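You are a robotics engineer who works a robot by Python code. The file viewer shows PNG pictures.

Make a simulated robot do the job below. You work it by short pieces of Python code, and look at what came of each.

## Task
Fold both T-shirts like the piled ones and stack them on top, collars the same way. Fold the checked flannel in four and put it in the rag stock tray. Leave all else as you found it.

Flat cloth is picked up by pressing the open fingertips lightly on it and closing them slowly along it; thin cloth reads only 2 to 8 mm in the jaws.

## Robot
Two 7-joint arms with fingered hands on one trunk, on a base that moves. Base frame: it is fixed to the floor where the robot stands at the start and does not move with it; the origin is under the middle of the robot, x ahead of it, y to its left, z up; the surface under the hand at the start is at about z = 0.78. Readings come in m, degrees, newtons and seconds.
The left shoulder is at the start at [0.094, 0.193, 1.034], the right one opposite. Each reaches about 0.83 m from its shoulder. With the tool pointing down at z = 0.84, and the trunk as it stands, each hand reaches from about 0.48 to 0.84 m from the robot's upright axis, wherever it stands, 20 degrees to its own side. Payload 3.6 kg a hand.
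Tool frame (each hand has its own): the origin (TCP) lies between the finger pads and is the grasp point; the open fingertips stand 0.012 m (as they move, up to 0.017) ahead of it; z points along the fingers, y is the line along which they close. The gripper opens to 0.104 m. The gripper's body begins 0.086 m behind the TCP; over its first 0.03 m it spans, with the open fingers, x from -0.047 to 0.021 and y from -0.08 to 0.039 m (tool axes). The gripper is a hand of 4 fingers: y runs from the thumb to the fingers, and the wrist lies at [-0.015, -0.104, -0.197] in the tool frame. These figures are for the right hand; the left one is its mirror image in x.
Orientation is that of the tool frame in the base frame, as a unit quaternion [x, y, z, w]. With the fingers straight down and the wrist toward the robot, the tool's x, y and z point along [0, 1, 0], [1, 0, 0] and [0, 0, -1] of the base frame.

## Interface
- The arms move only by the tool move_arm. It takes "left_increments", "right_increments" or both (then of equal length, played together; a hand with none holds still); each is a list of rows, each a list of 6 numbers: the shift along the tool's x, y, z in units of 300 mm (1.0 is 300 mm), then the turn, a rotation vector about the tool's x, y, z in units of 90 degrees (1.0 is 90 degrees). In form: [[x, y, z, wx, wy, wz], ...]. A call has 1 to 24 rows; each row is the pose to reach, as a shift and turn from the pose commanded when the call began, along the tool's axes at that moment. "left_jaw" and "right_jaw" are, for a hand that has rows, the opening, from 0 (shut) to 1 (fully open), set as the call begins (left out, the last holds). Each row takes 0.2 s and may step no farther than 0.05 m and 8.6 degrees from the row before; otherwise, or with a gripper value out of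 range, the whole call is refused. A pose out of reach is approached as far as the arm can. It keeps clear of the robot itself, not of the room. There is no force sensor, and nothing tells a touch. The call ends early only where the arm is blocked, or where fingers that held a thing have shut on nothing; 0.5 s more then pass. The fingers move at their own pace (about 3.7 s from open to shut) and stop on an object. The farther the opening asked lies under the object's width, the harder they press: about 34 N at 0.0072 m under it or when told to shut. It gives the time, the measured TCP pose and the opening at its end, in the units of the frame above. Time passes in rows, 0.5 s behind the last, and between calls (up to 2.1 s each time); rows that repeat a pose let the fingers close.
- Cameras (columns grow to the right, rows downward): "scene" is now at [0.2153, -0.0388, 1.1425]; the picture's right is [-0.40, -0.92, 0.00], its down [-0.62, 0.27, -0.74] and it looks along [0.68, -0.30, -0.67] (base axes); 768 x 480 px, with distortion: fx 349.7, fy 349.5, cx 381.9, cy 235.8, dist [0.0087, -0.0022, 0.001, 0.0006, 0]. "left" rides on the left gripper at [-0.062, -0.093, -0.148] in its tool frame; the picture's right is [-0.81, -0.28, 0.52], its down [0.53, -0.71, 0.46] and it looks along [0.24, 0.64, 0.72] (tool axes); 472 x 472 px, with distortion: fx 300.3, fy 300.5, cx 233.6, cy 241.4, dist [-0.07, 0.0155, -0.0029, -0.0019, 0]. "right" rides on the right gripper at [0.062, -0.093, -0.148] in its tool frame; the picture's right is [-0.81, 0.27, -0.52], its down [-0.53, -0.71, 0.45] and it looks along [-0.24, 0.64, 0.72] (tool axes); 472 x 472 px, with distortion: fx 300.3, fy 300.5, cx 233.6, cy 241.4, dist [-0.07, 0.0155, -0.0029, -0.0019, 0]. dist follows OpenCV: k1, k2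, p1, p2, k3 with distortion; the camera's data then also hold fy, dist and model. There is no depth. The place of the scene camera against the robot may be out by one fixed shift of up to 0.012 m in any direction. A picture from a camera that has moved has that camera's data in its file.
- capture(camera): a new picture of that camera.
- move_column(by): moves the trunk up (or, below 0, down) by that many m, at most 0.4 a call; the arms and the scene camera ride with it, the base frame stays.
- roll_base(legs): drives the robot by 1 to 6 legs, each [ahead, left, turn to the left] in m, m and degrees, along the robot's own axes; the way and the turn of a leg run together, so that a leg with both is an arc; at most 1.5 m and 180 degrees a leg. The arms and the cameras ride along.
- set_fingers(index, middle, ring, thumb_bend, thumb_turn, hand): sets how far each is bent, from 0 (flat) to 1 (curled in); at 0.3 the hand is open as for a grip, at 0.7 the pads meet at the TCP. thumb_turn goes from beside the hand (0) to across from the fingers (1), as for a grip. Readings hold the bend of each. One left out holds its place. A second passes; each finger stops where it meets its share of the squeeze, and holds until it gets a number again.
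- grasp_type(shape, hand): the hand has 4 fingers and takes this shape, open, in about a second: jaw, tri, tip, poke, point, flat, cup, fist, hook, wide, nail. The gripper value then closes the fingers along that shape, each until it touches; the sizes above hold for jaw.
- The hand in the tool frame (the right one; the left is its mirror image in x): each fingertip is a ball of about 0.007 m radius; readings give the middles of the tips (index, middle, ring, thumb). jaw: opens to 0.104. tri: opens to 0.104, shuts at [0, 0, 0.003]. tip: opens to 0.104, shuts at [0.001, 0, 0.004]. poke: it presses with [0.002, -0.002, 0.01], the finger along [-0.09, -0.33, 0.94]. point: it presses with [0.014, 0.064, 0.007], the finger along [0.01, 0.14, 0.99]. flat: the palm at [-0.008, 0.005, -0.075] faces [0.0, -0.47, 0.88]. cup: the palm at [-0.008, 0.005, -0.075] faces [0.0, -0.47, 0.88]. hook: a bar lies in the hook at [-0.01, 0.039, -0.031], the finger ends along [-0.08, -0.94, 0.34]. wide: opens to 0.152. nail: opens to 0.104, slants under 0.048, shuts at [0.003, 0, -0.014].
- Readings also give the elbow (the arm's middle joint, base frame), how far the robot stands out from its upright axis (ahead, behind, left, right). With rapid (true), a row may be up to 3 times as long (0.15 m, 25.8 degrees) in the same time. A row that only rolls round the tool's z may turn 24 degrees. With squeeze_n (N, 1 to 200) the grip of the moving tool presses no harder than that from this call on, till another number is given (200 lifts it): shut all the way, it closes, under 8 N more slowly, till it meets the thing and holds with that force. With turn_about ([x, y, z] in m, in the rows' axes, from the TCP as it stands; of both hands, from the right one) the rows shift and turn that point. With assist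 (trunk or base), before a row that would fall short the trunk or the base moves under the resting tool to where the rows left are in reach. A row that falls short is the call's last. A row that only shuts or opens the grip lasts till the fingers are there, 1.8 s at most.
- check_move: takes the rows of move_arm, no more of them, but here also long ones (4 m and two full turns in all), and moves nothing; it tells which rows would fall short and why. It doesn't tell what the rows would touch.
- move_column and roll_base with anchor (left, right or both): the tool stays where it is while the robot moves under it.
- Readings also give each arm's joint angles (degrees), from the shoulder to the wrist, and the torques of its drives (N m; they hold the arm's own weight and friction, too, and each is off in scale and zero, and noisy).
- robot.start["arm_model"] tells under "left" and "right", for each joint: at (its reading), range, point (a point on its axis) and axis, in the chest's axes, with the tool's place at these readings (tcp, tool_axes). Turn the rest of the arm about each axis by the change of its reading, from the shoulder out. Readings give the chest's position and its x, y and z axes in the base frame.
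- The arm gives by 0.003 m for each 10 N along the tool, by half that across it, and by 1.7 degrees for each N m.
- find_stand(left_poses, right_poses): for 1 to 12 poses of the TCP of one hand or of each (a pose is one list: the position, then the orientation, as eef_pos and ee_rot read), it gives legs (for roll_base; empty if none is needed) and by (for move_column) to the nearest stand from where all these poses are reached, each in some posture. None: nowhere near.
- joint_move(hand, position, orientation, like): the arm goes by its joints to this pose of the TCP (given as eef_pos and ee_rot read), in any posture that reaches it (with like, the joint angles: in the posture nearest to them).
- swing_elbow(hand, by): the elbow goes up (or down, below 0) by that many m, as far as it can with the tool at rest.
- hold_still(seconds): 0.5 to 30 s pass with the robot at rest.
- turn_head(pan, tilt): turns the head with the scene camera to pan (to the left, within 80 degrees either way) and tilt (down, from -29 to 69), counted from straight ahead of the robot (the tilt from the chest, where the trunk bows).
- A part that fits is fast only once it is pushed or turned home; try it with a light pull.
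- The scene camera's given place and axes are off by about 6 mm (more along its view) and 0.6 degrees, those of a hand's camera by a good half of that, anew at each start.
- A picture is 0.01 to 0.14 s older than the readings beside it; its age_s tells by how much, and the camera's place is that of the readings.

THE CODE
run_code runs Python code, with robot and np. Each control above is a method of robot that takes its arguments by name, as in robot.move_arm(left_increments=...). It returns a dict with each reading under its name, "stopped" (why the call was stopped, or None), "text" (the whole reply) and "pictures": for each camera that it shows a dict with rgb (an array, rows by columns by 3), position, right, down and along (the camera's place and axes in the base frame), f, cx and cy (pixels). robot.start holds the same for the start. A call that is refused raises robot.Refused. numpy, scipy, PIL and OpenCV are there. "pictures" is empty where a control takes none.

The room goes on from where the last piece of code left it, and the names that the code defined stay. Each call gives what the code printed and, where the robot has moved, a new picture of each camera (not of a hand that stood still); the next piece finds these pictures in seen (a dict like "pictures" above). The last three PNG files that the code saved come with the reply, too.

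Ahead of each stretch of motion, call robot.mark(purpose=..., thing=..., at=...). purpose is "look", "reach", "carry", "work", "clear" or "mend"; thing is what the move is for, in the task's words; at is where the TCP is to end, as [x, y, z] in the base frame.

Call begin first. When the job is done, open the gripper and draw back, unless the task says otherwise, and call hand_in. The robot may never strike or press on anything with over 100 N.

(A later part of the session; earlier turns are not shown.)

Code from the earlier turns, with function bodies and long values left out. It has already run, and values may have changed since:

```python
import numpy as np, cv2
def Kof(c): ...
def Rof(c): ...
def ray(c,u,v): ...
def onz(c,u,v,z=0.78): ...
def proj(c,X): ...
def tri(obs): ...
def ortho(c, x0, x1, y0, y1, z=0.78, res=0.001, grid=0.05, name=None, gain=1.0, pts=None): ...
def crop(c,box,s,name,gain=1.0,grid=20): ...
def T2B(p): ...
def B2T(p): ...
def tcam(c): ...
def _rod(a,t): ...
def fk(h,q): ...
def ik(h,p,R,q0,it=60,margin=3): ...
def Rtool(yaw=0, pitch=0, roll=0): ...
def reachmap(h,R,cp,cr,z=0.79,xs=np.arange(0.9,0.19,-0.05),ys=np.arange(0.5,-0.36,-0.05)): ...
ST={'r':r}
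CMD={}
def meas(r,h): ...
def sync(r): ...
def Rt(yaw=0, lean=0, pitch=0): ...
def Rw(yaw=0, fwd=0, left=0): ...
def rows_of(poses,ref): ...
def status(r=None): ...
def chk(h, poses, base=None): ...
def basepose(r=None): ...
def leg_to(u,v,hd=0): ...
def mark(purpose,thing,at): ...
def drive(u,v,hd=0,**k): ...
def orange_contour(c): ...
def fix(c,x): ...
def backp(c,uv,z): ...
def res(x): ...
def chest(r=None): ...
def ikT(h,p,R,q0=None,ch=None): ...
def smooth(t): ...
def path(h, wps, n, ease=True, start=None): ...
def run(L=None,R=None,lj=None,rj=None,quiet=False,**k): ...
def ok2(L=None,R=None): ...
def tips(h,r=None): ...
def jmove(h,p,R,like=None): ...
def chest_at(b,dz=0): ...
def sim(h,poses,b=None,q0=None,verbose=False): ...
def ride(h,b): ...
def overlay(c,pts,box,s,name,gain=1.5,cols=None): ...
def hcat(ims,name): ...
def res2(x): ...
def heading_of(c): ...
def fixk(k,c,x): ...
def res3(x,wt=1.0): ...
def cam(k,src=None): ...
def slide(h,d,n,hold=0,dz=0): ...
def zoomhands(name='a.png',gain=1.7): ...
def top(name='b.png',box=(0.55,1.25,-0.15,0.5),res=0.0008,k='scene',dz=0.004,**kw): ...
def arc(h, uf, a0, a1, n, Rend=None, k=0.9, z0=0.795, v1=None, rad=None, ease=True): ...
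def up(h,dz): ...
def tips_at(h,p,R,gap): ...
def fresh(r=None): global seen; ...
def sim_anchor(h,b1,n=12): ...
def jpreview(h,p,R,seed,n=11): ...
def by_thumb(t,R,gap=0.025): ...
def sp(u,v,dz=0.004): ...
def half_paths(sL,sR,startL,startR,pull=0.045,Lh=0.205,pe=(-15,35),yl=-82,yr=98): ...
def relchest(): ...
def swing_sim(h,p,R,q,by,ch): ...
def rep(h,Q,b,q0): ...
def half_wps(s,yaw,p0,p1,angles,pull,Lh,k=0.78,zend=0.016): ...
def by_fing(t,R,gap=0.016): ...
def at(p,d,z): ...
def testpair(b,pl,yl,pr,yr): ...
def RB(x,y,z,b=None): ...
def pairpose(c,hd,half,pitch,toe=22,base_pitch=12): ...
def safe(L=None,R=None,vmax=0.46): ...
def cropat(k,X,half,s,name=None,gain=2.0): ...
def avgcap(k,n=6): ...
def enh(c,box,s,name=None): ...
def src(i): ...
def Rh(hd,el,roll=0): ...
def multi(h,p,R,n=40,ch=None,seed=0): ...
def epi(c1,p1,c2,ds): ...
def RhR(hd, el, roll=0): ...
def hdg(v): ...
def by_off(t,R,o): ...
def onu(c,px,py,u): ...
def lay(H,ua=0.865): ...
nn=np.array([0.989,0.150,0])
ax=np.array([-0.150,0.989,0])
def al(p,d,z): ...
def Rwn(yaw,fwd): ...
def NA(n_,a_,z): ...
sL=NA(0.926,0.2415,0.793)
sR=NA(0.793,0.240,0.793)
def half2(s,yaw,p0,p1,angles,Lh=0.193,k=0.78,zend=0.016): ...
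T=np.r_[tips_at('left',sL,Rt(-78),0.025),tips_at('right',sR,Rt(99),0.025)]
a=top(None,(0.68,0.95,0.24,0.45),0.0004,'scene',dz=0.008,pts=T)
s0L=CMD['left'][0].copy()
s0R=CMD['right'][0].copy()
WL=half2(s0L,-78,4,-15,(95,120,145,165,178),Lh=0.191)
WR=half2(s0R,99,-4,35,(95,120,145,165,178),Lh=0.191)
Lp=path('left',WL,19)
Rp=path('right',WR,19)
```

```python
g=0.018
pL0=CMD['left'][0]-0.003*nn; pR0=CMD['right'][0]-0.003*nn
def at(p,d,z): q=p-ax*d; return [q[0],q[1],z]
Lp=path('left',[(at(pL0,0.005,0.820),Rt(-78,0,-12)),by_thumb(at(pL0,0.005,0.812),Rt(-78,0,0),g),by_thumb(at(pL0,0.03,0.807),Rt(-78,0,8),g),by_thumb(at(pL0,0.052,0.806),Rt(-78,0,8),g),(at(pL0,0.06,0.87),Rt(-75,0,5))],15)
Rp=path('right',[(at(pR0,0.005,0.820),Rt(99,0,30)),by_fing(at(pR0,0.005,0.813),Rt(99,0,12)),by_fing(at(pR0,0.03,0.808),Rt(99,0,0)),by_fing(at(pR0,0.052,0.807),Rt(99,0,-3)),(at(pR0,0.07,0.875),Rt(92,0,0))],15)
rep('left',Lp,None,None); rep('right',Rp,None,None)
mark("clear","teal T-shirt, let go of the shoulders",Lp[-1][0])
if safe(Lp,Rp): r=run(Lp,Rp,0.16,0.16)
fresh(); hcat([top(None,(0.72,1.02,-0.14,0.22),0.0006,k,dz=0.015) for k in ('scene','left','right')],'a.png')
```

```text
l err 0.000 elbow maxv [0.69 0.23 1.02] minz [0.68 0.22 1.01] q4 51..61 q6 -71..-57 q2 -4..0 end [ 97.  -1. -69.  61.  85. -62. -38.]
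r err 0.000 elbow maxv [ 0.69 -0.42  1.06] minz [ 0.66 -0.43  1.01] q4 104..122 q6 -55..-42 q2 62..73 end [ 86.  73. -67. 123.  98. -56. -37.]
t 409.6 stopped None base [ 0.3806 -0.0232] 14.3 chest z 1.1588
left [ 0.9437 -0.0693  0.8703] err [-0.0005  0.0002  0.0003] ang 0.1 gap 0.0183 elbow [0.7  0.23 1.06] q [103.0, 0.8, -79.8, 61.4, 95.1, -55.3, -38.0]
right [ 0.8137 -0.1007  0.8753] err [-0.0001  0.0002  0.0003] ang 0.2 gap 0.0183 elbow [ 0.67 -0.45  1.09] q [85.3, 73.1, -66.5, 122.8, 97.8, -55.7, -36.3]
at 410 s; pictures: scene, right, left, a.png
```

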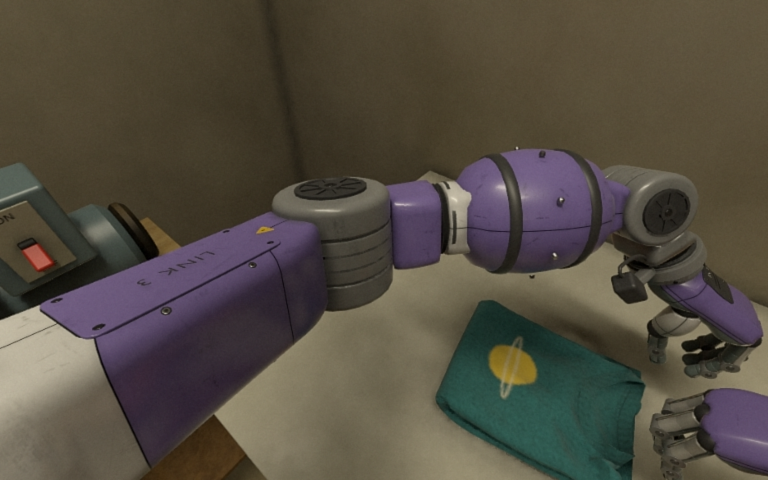

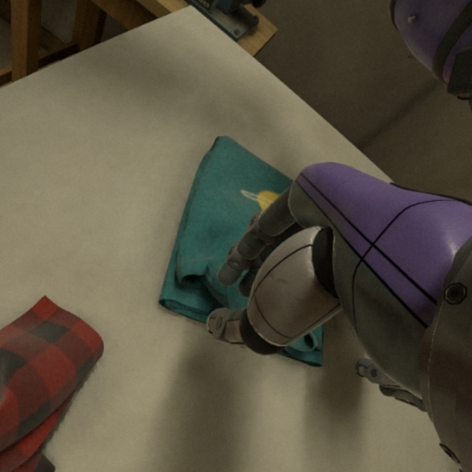

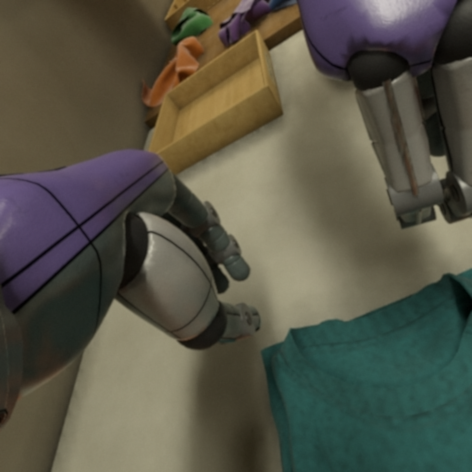

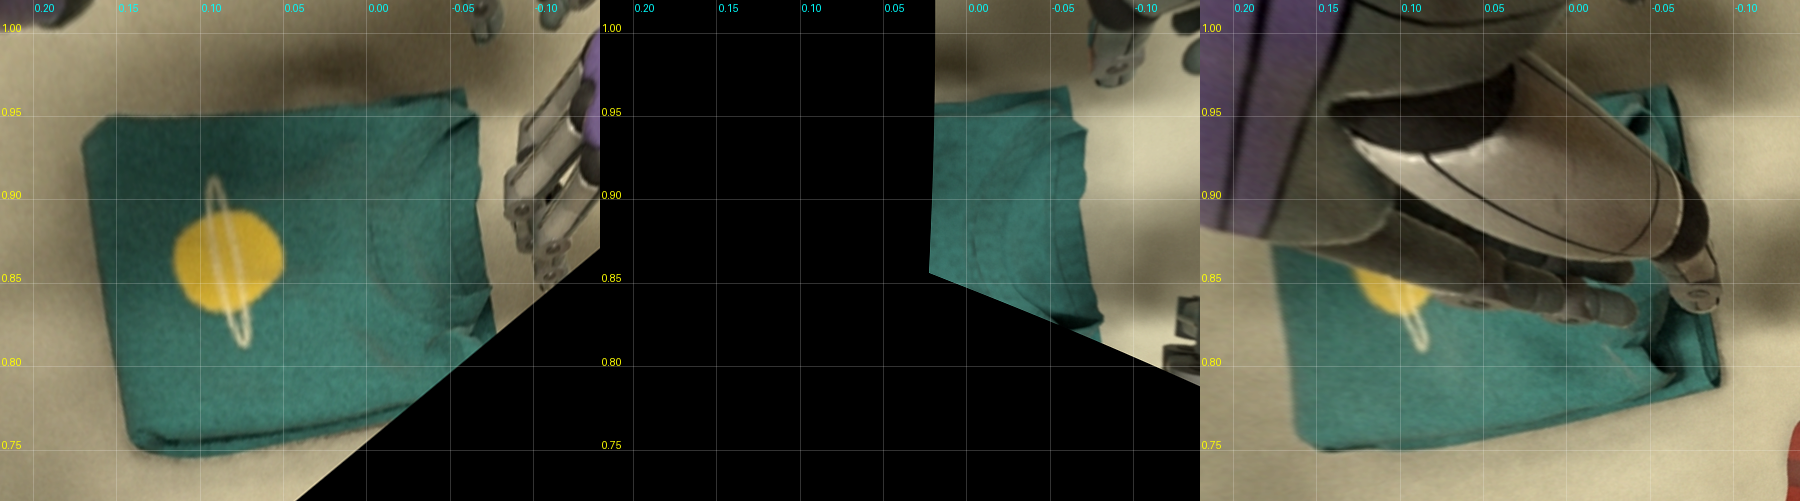

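```python
c0=NA(0.861,-0.088,0.799); c1=RB(0.57,0.0,0.799); print(c0,c1)
Q1=path('left',[(c0+[0.015,-0.02,0.065],Rt(-80)),(c0+[0,0,0.04],Rt(-81.4,0,0)),(c0,Rt(-81.4,0,0))],17)
Q2=path('left',[(c1,Rt(14.3,0,0))],20,start=Q1[-1])
rep('left',Q1+Q2,None,None)
w=pairpose(RB(0.665,0,0.80),14.3,0.062,0,base_pitch=0)
q=rep('left',Q1+Q2+path('left',[(c1+[0,0,0.05],Rt(14)),w[0]],12,start=Q2[-1]),None,None)
rep('right',path('right',[(w[1][0]+[0,-0.05,0.06],Rt(45)),w[1]],16),None,None)
mark('reach','folded teal T-shirt',c0)
if safe(Q1):
    r=run(Q1,lj=0.85); print(tips('left'))
    r=robot.turn_head(pan=0,tilt=55); ST['r']=r
```

```text
[0.8647 0.0421 0.799 ] [0.9329 0.1176 0.799 ]
l err 0.000 elbow maxv [0.63 0.37 1.03] minz [0.64 0.33 1.  ] q4 62..97 q6 -78..-46 q2 1..28 end [ 90.  20. -79.  93.  27. -79.  73.]
l err 0.000 elbow maxv [0.63 0.37 1.03] minz [0.64 0.33 1.  ] q4 62..97 q6 -83..-46 q2 1..28 end [ 95.  23. -76.  69.  52. -51.  28.]
r err 0.000 elbow maxv [ 0.79 -0.22  1.03] minz [ 0.79 -0.22  1.03] q4 69..120 q6 -57..-51 q2 24..71 end [ 94.  24. -75.  70.  51. -52.  28.]
t 413.3 stopped None base [ 0.3806 -0.0232] 14.3 chest z 1.1599
left [0.8648 0.0417 0.8006] err [ 0.0001 -0.0004  0.0016] ang 0.2 gap 0.089 elbow [0.65 0.34 1.03] q [96.1, 22.0, -83.8, 84.0, 92.8, -55.6, -42.7]
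right [ 0.8136 -0.1009  0.8752] err [-0.0002 -0.      0.0002] ang 0.2 gap 0.0183 elbow [ 0.67 -0.45  1.09] q [85.1, 73.1, -66.6, 122.7, 97.8, -55.5, -36.5]
[[ 0.8664 -0.0095  0.7968]
 [ 0.8837 -0.0074  0.7965]
 [ 0.8995 -0.0057  0.8001]
 [ 0.8571  0.0938  0.7974]]
at 415 s; pictures: scene, left
```

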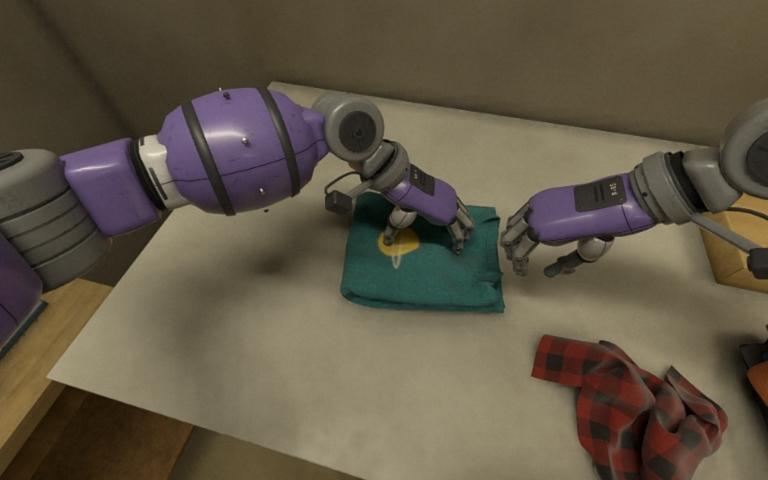

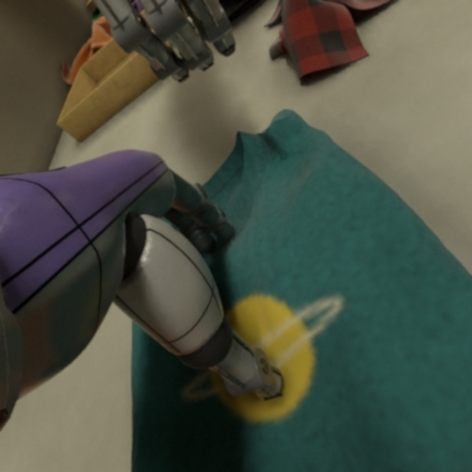

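```python
c0[2]=c1[2]=0.7965
Q2=[(c0,Rt(-81.4,0,0.5))]+path('left',[(c1,Rt(14.3,0,0.5))],20,start=(c0,Rt(-81.4,0,0.5)))
Q4=path('right',[(RB(0.60,-0.22,0.89),Rt(55))],21)
rep('right',Q4,None,None)
mark('carry','folded teal T-shirt, turn its collar away',c1)
if safe(Q2,Q4): r=run(Q2,Q4)
fresh(); top('a.png',box=(0.75,1.12,-0.06,0.3),res=0.0005,dz=0.015)
```

```text
r err 0.000 elbow maxv [ 0.75 -0.37  1.08] minz [ 0.75 -0.37  1.08] q4 88..121 q6 -56..-55 q2 53..72 end [ 96.  54. -66.  88.  82. -57. -11.]
t 419.3 stopped None base [ 0.3807 -0.0232] 14.3 chest z 1.1596
left [0.9338 0.117  0.7998] err [ 0.0009 -0.0005  0.0033] ang 0.4 gap 0.0731 elbow [0.64 0.33 1.  ] q [88.7, 20.3, -77.7, 93.0, 26.2, -78.5, 71.5]
right [ 1.0164 -0.0881  0.891 ] err [0.     0.0002 0.001 ] ang 0.3 gap 0.0183 elbow [ 0.75 -0.37  1.08] q [95.3, 53.5, -65.6, 88.2, 82.6, -57.3, -11.1]
at 419 s; pictures: scene, right, left, a.png
```

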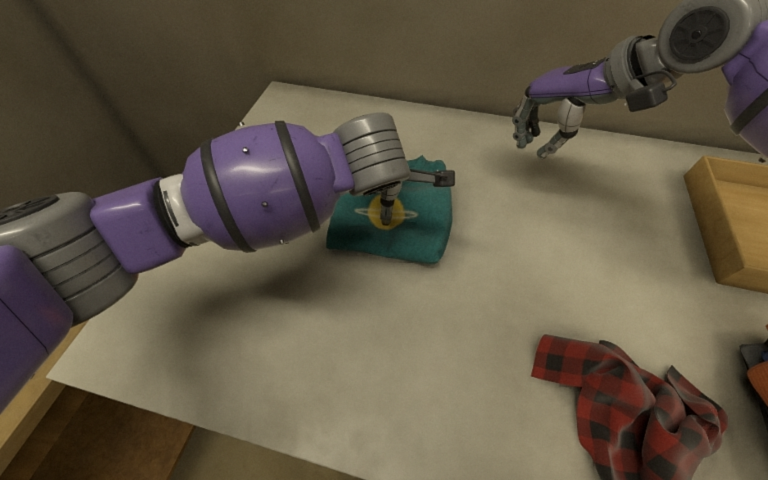

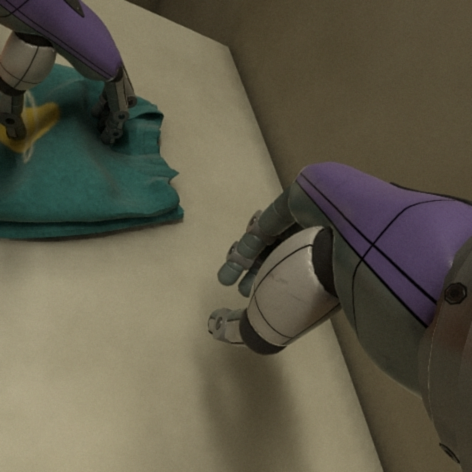

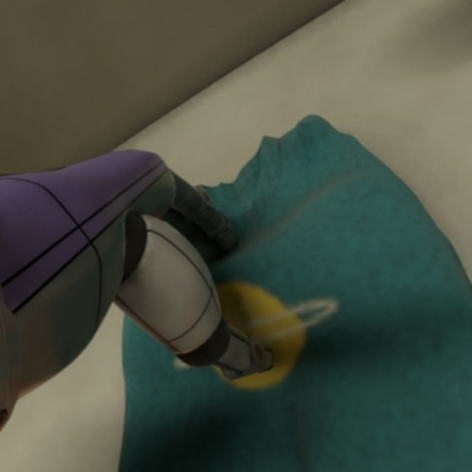

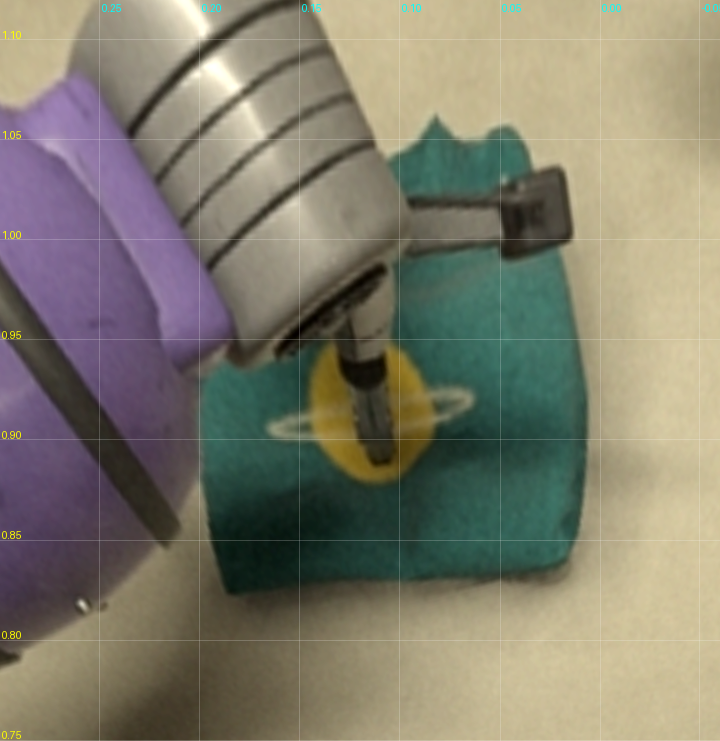

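```python
Lp=path('left',[(c1+[0,0,0.035],Rt(14.3)),(RB(0.64,0.13,0.885),Rt(-8))],10)
mark('reach','folded teal T-shirt, collar end',Lp[-1][0])
if safe(Lp): run(Lp)
fresh(); hcat([top(None,(0.79,1.10,-0.03,0.28),0.0005,k,dz=0.015) for k in ('scene','left','right')],'a.png')
enh(avgcap('right',6),(40,80,230,260),6,'b.png')
```

```text
t 422.7 stopped None base [ 0.3806 -0.0232] 14.3 chest z 1.1593
left [0.968  0.2604 0.8857] err [-0.0008 -0.0005  0.0007] ang 0.1 gap 0.0876 elbow [0.6  0.41 1.06] q [98.3, 37.7, -69.5, 85.9, 58.1, -61.5, 24.7]
right [ 1.0164 -0.0882  0.8905] err [0.     0.0001 0.0005] ang 0.3 gap 0.0183 elbow [ 0.75 -0.37  1.08] q [95.2, 53.5, -65.6, 88.3, 82.6, -57.3, -11.2]
at 423 s; pictures: scene, left, a.png, b.png
```

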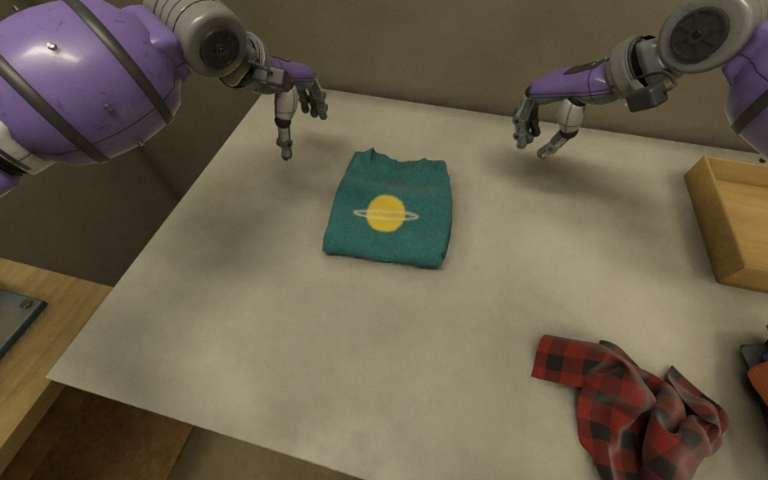

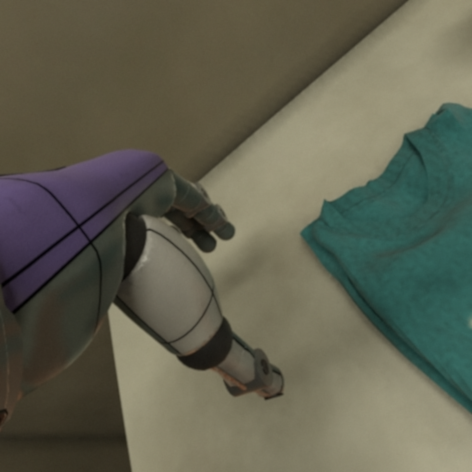

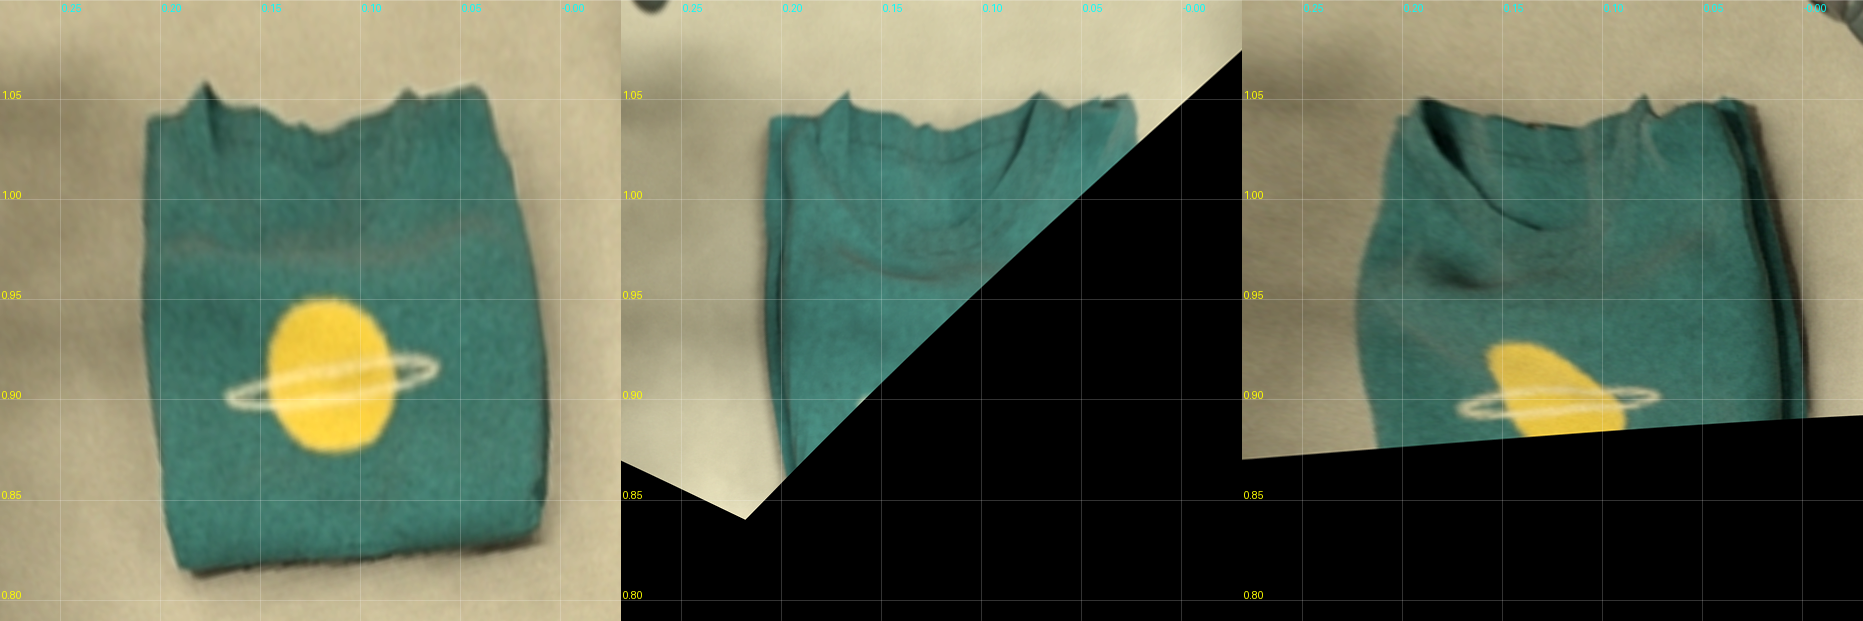

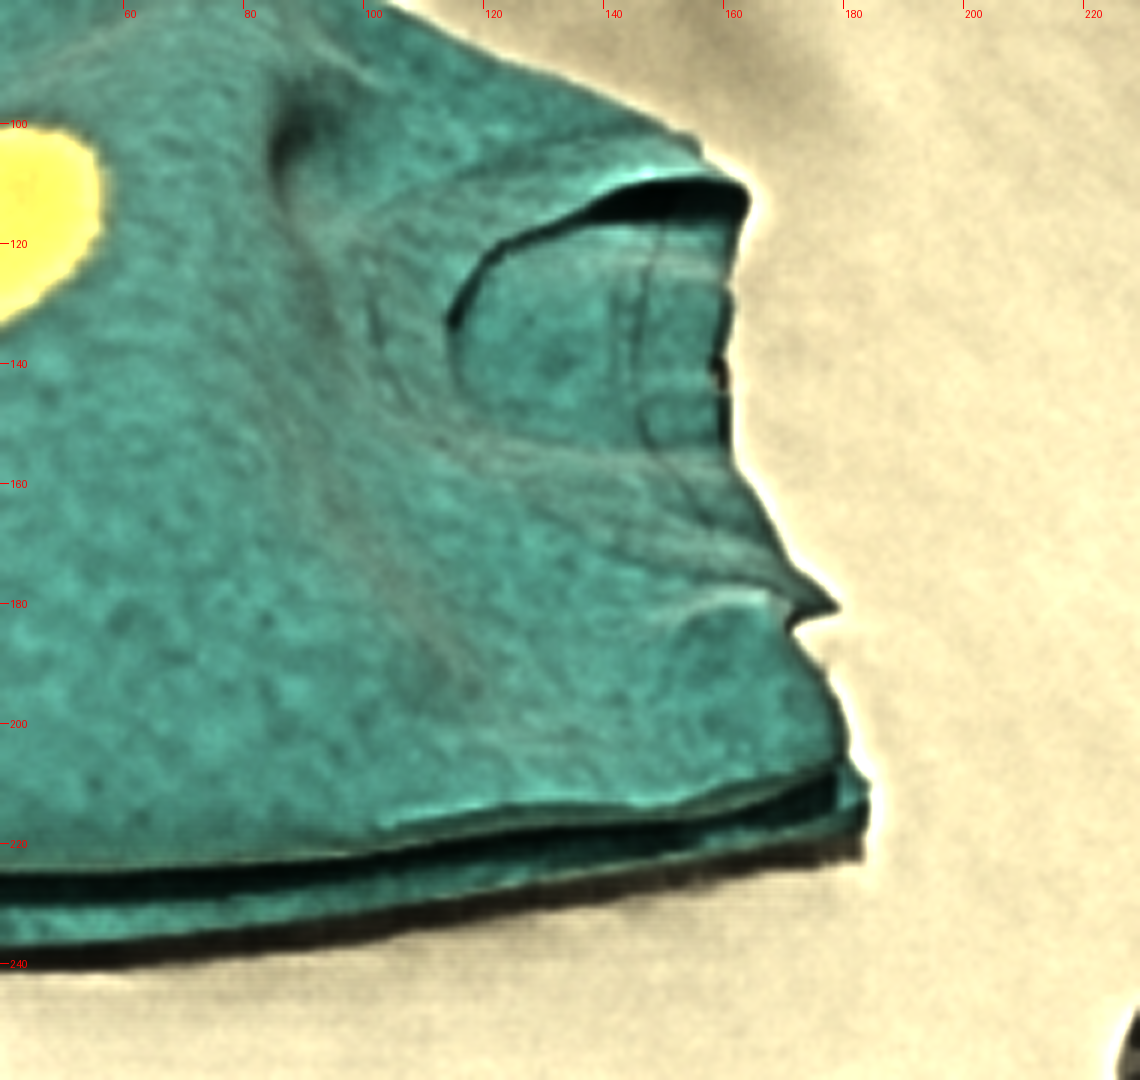

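```python
hdP=4.0
def pinch_pose(T_,yaw,sep,pitch):
    R_=Rt(yaw,0,pitch); return by_thumb(T_,R_,sep-0.014)
TL=np.array([0.995,0.186,0.7975]); TR=np.array([1.002,0.046,0.7975])
w0L=pinch_pose(TL,hdP-20,0.059,-10); w0R=pinch_pose(TR,hdP+20,0.059,-10)
w1L=pinch_pose(TL+[0.003,0,-0.001],hdP-20,0.028,-17); w1R=pinch_pose(TR+[0.003,0,-0.001],hdP+20,0.028,-17)
print(tips_at('left',*w0L,0.045).round(4),tips_at('right',*w0R,0.045).round(4),tips_at('left',*w1L,0.014).round(4))
for h,w0,w1 in (('left',w0L,w1L),('right',w0R,w1R)):
    Q=path(h,[(w0[0]+[0,0,0.04],w0[1]),w0],14); q=rep(h,Q,None,None); rep(h,path(h,[w1],5,start=w0),None,q)
print(ok2([w0L],[w0R]),ok2([w1L],[w1R]))
T=np.r_[tips_at('left',*w0L,0.045),tips_at('right',*w0R,0.045)]
hcat([top(None,(0.93,1.10,-0.01,0.24),0.0004,k,dz=0.008,pts=T) for k in ('scene','left','right')],'a.png')
```

```text
[[1.049  0.1643 0.7863]
 [1.0537 0.1806 0.7863]
 [1.0588 0.1958 0.7902]
 [0.995  0.186  0.7975]] [[1.0525 0.075  0.7863]
 [1.0594 0.0595 0.7863]
 [1.0665 0.0452 0.7902]
 [1.002  0.046  0.7975]] [[1.0218 0.1729 0.7874]
 [1.0265 0.1893 0.7874]
 [1.032  0.2043 0.7912]
 [0.998  0.186  0.7965]]
l err 0.000 elbow maxv [0.61 0.4  1.06] minz [0.68 0.28 1.05] q4 46..84 q6 -63..-57 q2 9..36 end [ 99.  10. -73.  46.  65. -58.   4.]
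l err 0.000 elbow maxv [0.68 0.28 1.05] minz [0.68 0.28 1.05] q4 37..45 q6 -63..-58 q2 5..9 end [101.   6. -74.  38.  67. -64.   0.]
r err 0.000 elbow maxv [ 0.79 -0.21  1.04] minz [ 0.79 -0.21  1.04] q4 66..88 q6 -67..-57 q2 22..51 end [ 97.  22. -76.  67.  53. -64.  38.]
r err 0.000 elbow maxv [ 0.8  -0.2   1.04] minz [ 0.8  -0.21  1.04] q4 61..66 q6 -68..-64 q2 20..22 end [ 98.  20. -76.  62.  58. -69.  33.]
True True
at 423 s; pictures: scene, a.png
```

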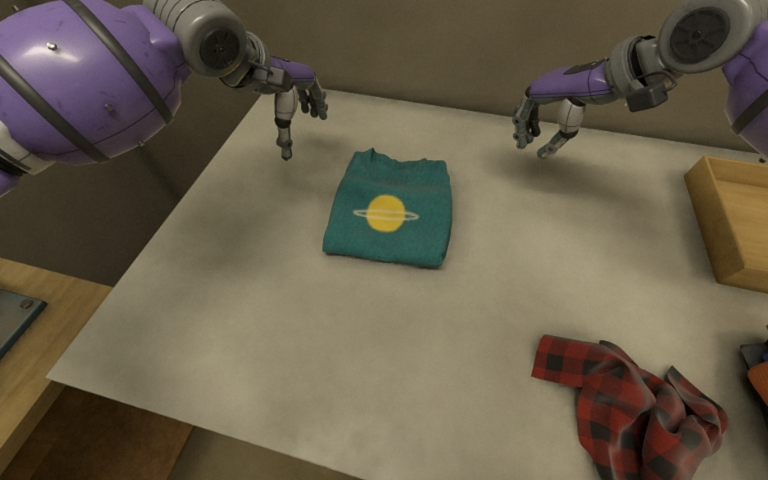

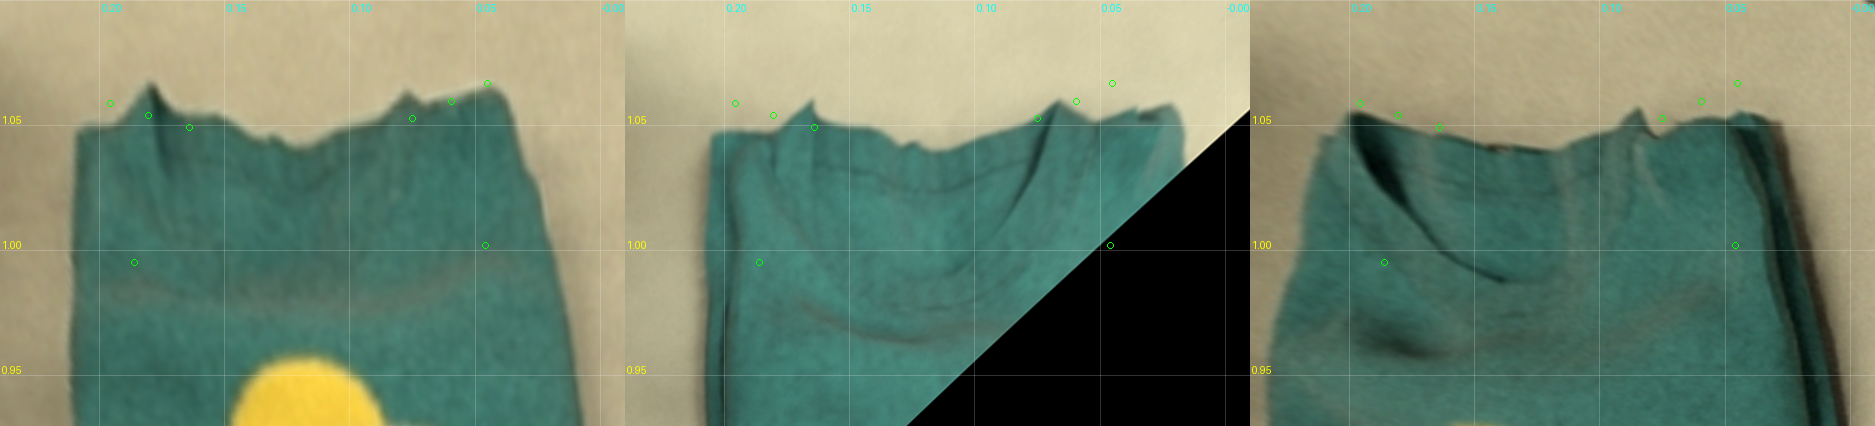

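```python
TL=np.array([1.002,0.184,0.7975]); TR=np.array([1.009,0.047,0.7975])
w0L=pinch_pose(TL,hdP-20,0.059,-10.5); w0R=pinch_pose(TR,hdP+20,0.059,-10.5)
w1L=pinch_pose(TL+[0.001,0,-0.001],hdP-20,0.028,-17); w1R=pinch_pose(TR+[0.001,0,-0.001],hdP+20,0.028,-17)
Lp=path('left',[(w0L[0]+[0.003,0.003,0.04],w0L[1]),w0L],15); Rp=path('right',[(w0R[0]+[0.003,-0.003,0.04],w0R[1]),w0R],15)
mark('reach','folded teal T-shirt, collar end',w0L[0])
if safe(Lp,Rp):
    run(Lp,Rp,0.43,0.43); print(tips('left'),tips('right'))
fresh(); hcat([enh(avgcap('left',3),(150,180,350,400),4),enh(avgcap('right',3),(120,180,320,400),4)],'a.png')
```

```text
t 426.1 stopped None base [ 0.3806 -0.0232] 14.3 chest z 1.1591
left [1.0305 0.175  0.797 ] err [ 0.0001 -0.0008  0.0019] ang 0.4 gap 0.0449 elbow [0.69 0.27 1.05] q [98.9, 7.1, -70.9, 41.2, 63.8, -58.0, 1.4]
right [1.0367 0.0592 0.7973] err [0.0007 0.0002 0.0022] ang 0.2 gap 0.0435 elbow [ 0.8  -0.2   1.04] q [97.9, 20.9, -77.0, 63.2, 54.6, -62.8, 35.9]
[[1.0559 0.1621 0.7876]
 [1.0596 0.1775 0.7882]
 [1.0667 0.1937 0.7917]
 [1.0012 0.1824 0.7992]] [[1.059  0.0761 0.7889]
 [1.0673 0.0613 0.7879]
 [1.0745 0.0458 0.7919]
 [1.0093 0.0469 0.8007]]
at 427 s; pictures: scene, right, left, a.png
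```

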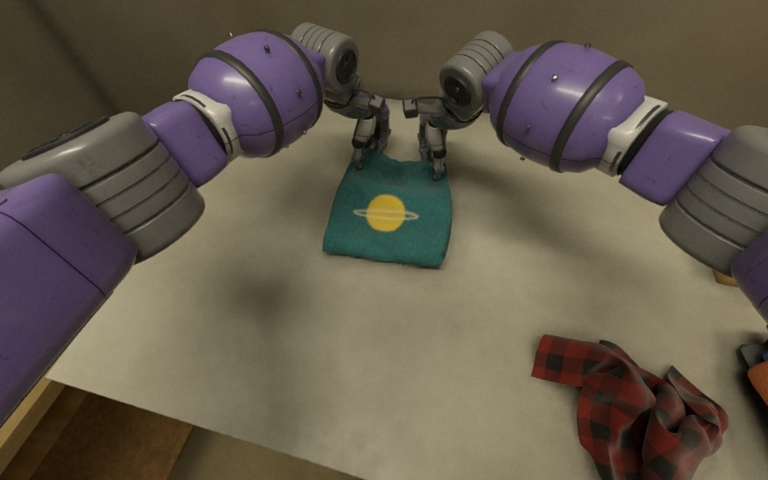

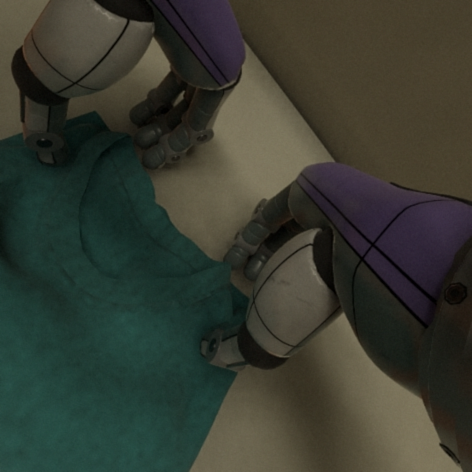

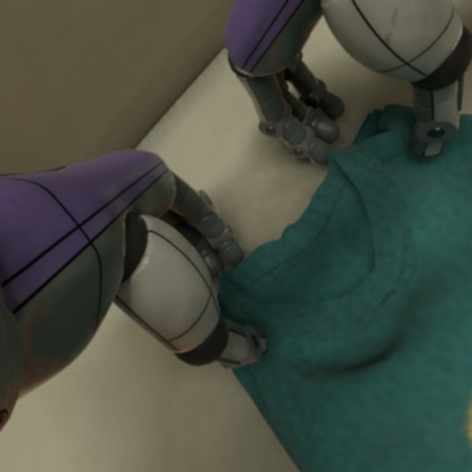

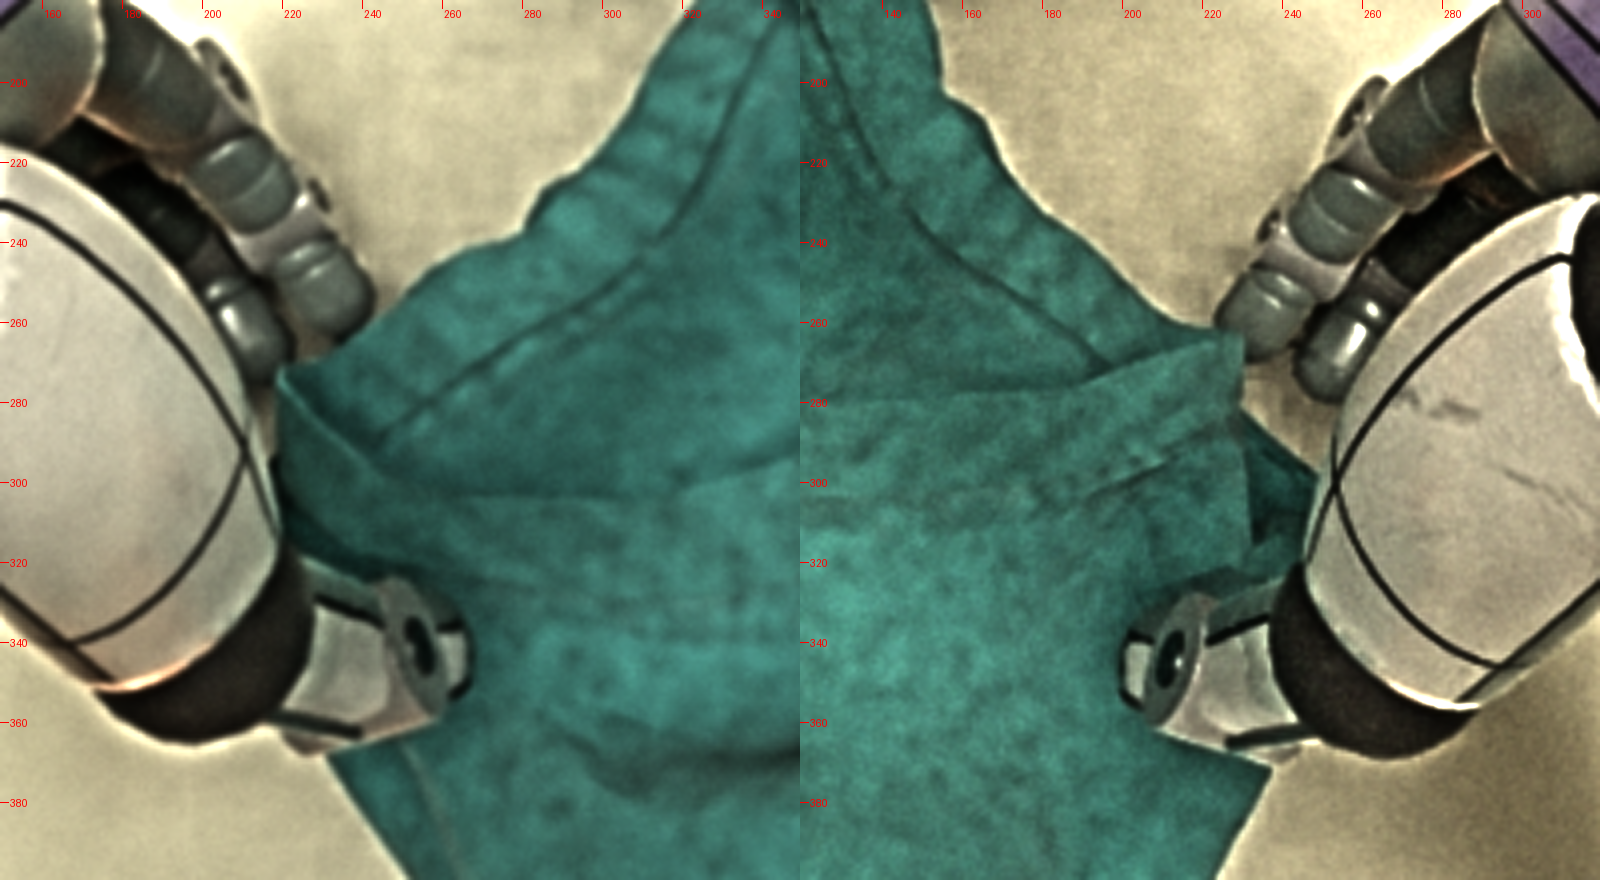

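```python
def seq(T_,yaw):
    out=[]
    for sep in (0.059,0.055,0.049,0.043,0.038,0.033,0.03,0.03,0.03):
        pit=-np.degrees(np.arcsin((0.7982-0.7862)/sep)); out.append(pinch_pose([T_[0],T_[1],0.7982],yaw,sep,pit))
    return out
Lp=seq(TL,hdP-20); Rp=seq(TR,hdP+20); print(tips_at('left',*Lp[-1],0.016).round(4))
rep('left',Lp,None,None)
mark('reach','folded teal T-shirt, pinch the collar end',Lp[-1][0])
if safe(Lp,Rp):
    run(Lp,Rp,0,0); print(tips('left'),tips('right'))
    Lp=path('left',[(CMD['left'][0]+[-0.012,0.001,0.06],Rt(hdP-20,0,-12))],7); Rp=path('right',[(CMD['right'][0]+[-0.012,-0.001,0.06],Rt(hdP+20,0,-12))],7)
    mark('carry','folded teal T-shirt',Lp[-1][0])
    if safe(Lp,Rp): run(Lp,Rp)
```

```text
[[1.0264 0.1708 0.7853]
 [1.0311 0.1871 0.7853]
 [1.037  0.202  0.7889]
 [1.002  0.184  0.7982]]
l err 0.009 elbow maxv [0.69 0.26 1.05] minz [0.69 0.26 1.05] q4 11..36 q6 -66..-58 q2 -7..5 end [104.  -6. -71.  14.  69. -66. -11.]
left ik err [0.    0.    0.    0.    0.    0.004 0.009 0.009 0.009]
left hand would fall short: row 7, 8, 9 (row 7: the arm is stretched; short by 0.001 m and 3.0 degrees; the last pose is in reach with the trunk moved by -0.05 m; with assist the robot looks for a place from which the rows are in reach)
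left fingertips at the last pose, as now bent (base frame): [[1.051, -0.025, 0.78], [1.059, -0.01, 0.78], [1.068, 0.003, 0.783], [1.006, 0.004, 0.805]]
right fingertips at the last pose, as now bent (base frame): [[1.037, -0.123, 0.781], [1.043, -0.139, 0.78], [1.048, -0.155, 0.783], [0.986, -0.141, 0.805]]
at 427 s; pictures: scene
```

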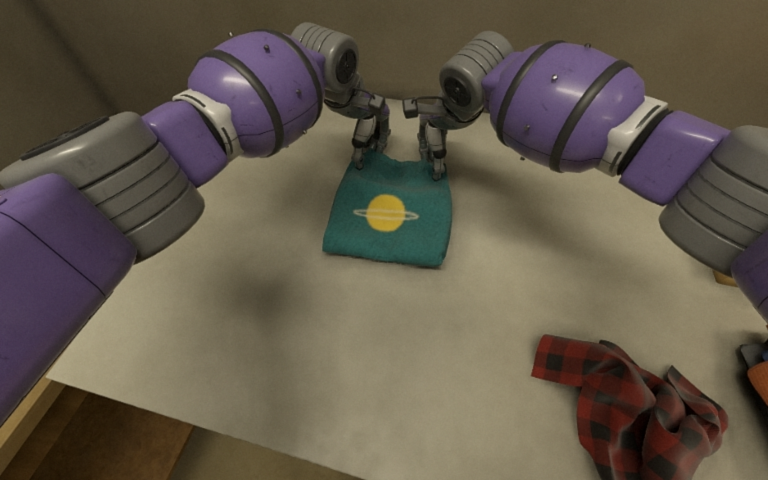

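```python
def seq(T_,yaw):
    out=[]
    for i,sep in enumerate((0.059,0.055,0.049,0.043,0.038,0.033,0.03,0.03,0.03)):
        pit=max(-18.0,-np.degrees(np.arcsin((0.7982-0.7862)/sep))); zt=0.7862-sep*np.sin(np.radians(pit))
        out.append(pinch_pose([T_[0]-0.004*min(1,i/6),T_[1],zt],yaw,sep,pit))
    return out
Lp=seq(TL,hdP-20); Rp=seq(TR,hdP+20); print(tips_at('left',*Lp[-1],0.016).round(4))
rep('left',Lp,None,None)
mark('reach','folded teal T-shirt, pinch the collar end',Lp[-1][0])
if safe(Lp,Rp):
    run(Lp,Rp,0,0); print(tips('left'),tips('right'))
    Lp=path('left',[(CMD['left'][0]+[-0.015,0.001,0.06],Rt(hdP-20,0,-10))],7); Rp=path('right',[(CMD['right'][0]+[-0.015,-0.001,0.06],Rt(hdP+20,0,-10))],7)
    mark('carry','folded teal T-shirt',Lp[-1][0])
    if safe(Lp,Rp): run(Lp,Rp)
```

```text
[[1.0235 0.1705 0.7852]
 [1.0282 0.1868 0.7852]
 [1.0338 0.2018 0.7891]
 [0.998  0.184  0.7955]]
l err 0.000 elbow maxv [0.69 0.26 1.05] minz [0.69 0.26 1.05] q4 28..36 q6 -64..-58 q2 0..5 end [101.   3. -71.  33.  66. -65.  -2.]
t 429.1 stopped None base [ 0.3806 -0.0232] 14.3 chest z 1.159
left [1.0115 0.1792 0.7953] err [-0.0011 -0.0006  0.0016] ang 0.3 gap 0.0 elbow [0.7  0.25 1.06] q [100.7, 3.7, -71.2, 34.8, 65.4, -65.2, -1.2]
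right [1.0188 0.0538 0.7957] err [-0.0001  0.0006  0.002 ] ang 0.3 gap 0.0 elbow [ 0.8  -0.19  1.05] q [98.7, 19.0, -76.3, 59.7, 59.9, -69.0, 31.6]
[[1.0123 0.1732 0.7895]
 [1.0173 0.1887 0.7901]
 [1.0186 0.2054 0.7938]
 [0.9994 0.1829 0.7952]] [[1.0197 0.0603 0.7886]
 [1.025  0.0436 0.79  ]
 [1.03   0.0285 0.795 ]
 [1.0052 0.0476 0.7957]]
t 431.1 stopped None base [ 0.3806 -0.0232] 14.3 chest z 1.1596
left [0.9972 0.1804 0.8546] err [-0.0004 -0.0005  0.0009] ang 0.3 gap 0.0 elbow [0.67 0.33 1.06] q [101.3, 18.6, -72.2, 64.6, 63.6, -66.5, 13.4]
right [1.0039 0.0522 0.8542] err [0.     0.     0.0005] ang 0.1 gap 0.0 elbow [ 0.8  -0.24  1.06] q [101.0, 27.9, -76.1, 80.6, 54.6, -71.9, 43.6]
at 431 s; pictures: scene, right, left
```

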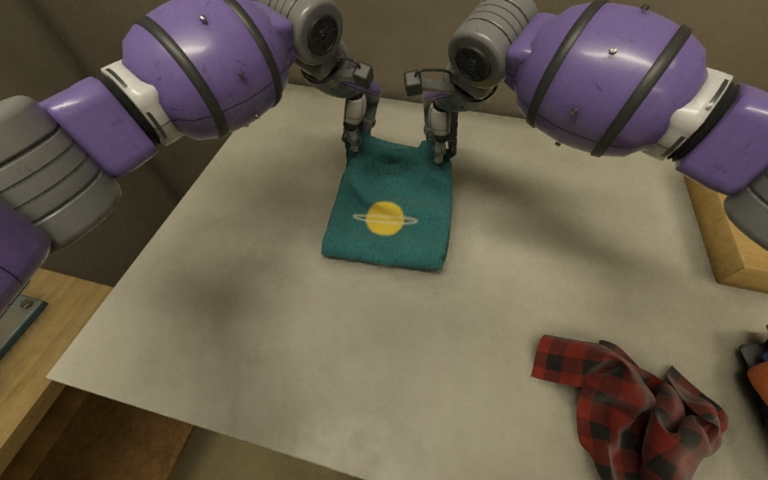

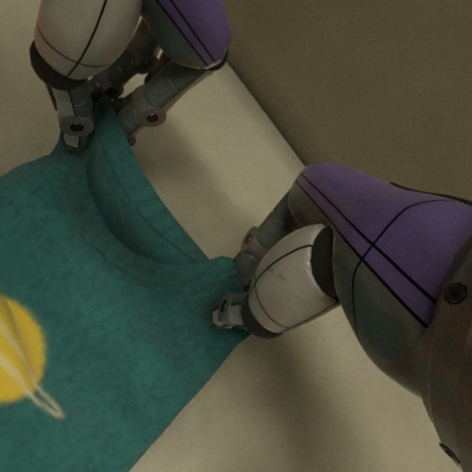

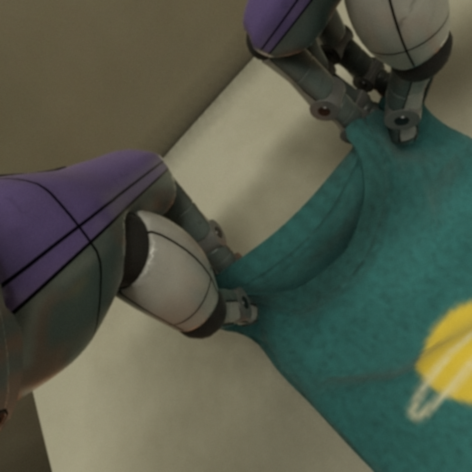

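```python
cm=(CMD['left'][0]+CMD['right'][0])/2; hw=np.linalg.norm(CMD['left'][0]-CMD['right'][0])/2; print(cm,hw)
def pp(c,hd,pitch,h=None): return pairpose(c,hd,h or hw,pitch,toe=20,base_pitch=0)
W=[pp([0.965,0.116,0.93],6,-2),pp([0.94,0.117,1.01],10,6),pp(RB(0.57,0,1.10),14.3,14)]
Lp=path('left',[w[0] for w in W],14); Rp=path('right',[w[1] for w in W],14)
rep('left',Lp,None,None); rep('right',Rp,None,None)
mark('carry','folded teal T-shirt',Lp[-1][0])
if safe(Lp,Rp): run(Lp,Rp)
```

```text
[1.0007 0.1165 0.8537] 0.06439286347313734
l err 0.000 elbow maxv [0.62 0.41 1.13] minz [0.66 0.33 1.06] q4 68..111 q6 -85..-66 q2 20..37 end [116.  37. -62. 112.  55. -85.  46.]
r err 0.000 elbow maxv [ 0.8  -0.24  1.07] minz [ 0.8  -0.24  1.07] q4 83..112 q6 -83..-72 q2 28..38 end [118.  38. -66. 112.  56. -83.  48.]
t 434.7 stopped None base [ 0.3806 -0.0232] 14.3 chest z 1.1597
left [0.9166 0.1791 1.1007] err [-0.0004 -0.0008  0.0007] ang 0.1 gap 0.0 elbow [0.62 0.41 1.15] q [115.7, 36.5, -62.3, 112.0, 54.6, -85.5, 46.2]
right [0.9487 0.0548 1.1004] err [-0.0002 -0.0004  0.0004] ang 0.2 gap 0.0 elbow [ 0.8  -0.29  1.15] q [117.7, 38.2, -64.8, 112.2, 56.1, -83.9, 47.6]
at 435 s; pictures: scene, right, left
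```

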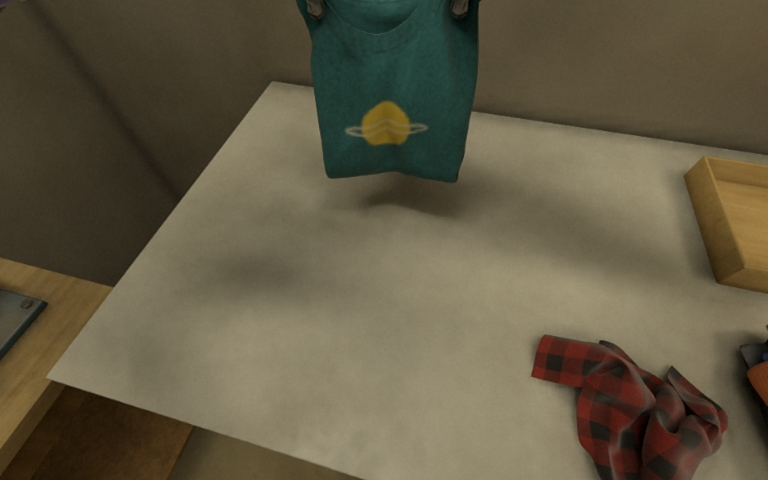

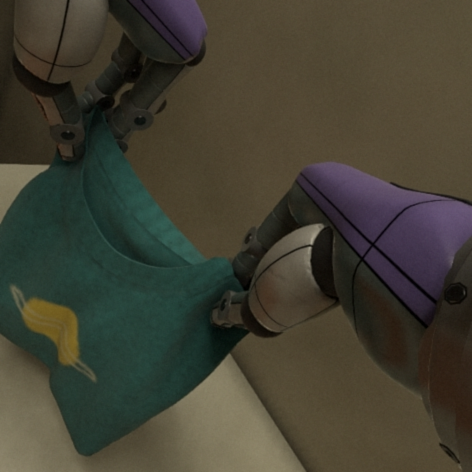

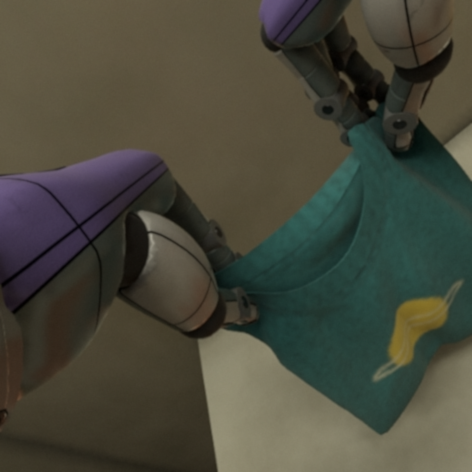

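```python
import inspect
print(basepose())
```

```text
[ 0.3806 -0.0232 14.3   ]
at 435 s; pictures: none, as the robot has not moved
```

```python
fresh()
from PIL import Image
Image.fromarray(cam('scene')['rgb']).save('a.png')
Image.fromarray(np.hstack([cam('left')['rgb'],cam('right')['rgb']])).save('b.png')
status()
```

```text
t 434.7 stopped None base [ 0.3806 -0.0232] 14.3 chest z 1.1597
left [0.9166 0.1791 1.1007] err [-0.0004 -0.0008  0.0007] ang 0.1 gap 0.0 elbow [0.62 0.41 1.15] q [115.7, 36.5, -62.3, 112.0, 54.6, -85.5, 46.2]
right [0.9487 0.0548 1.1004] err [-0.0002 -0.0004  0.0004] ang 0.2 gap 0.0 elbow [ 0.8  -0.29  1.15] q [117.7, 38.2, -64.8, 112.2, 56.1, -83.9, 47.6]
at 435 s; pictures: a.png, b.png
```

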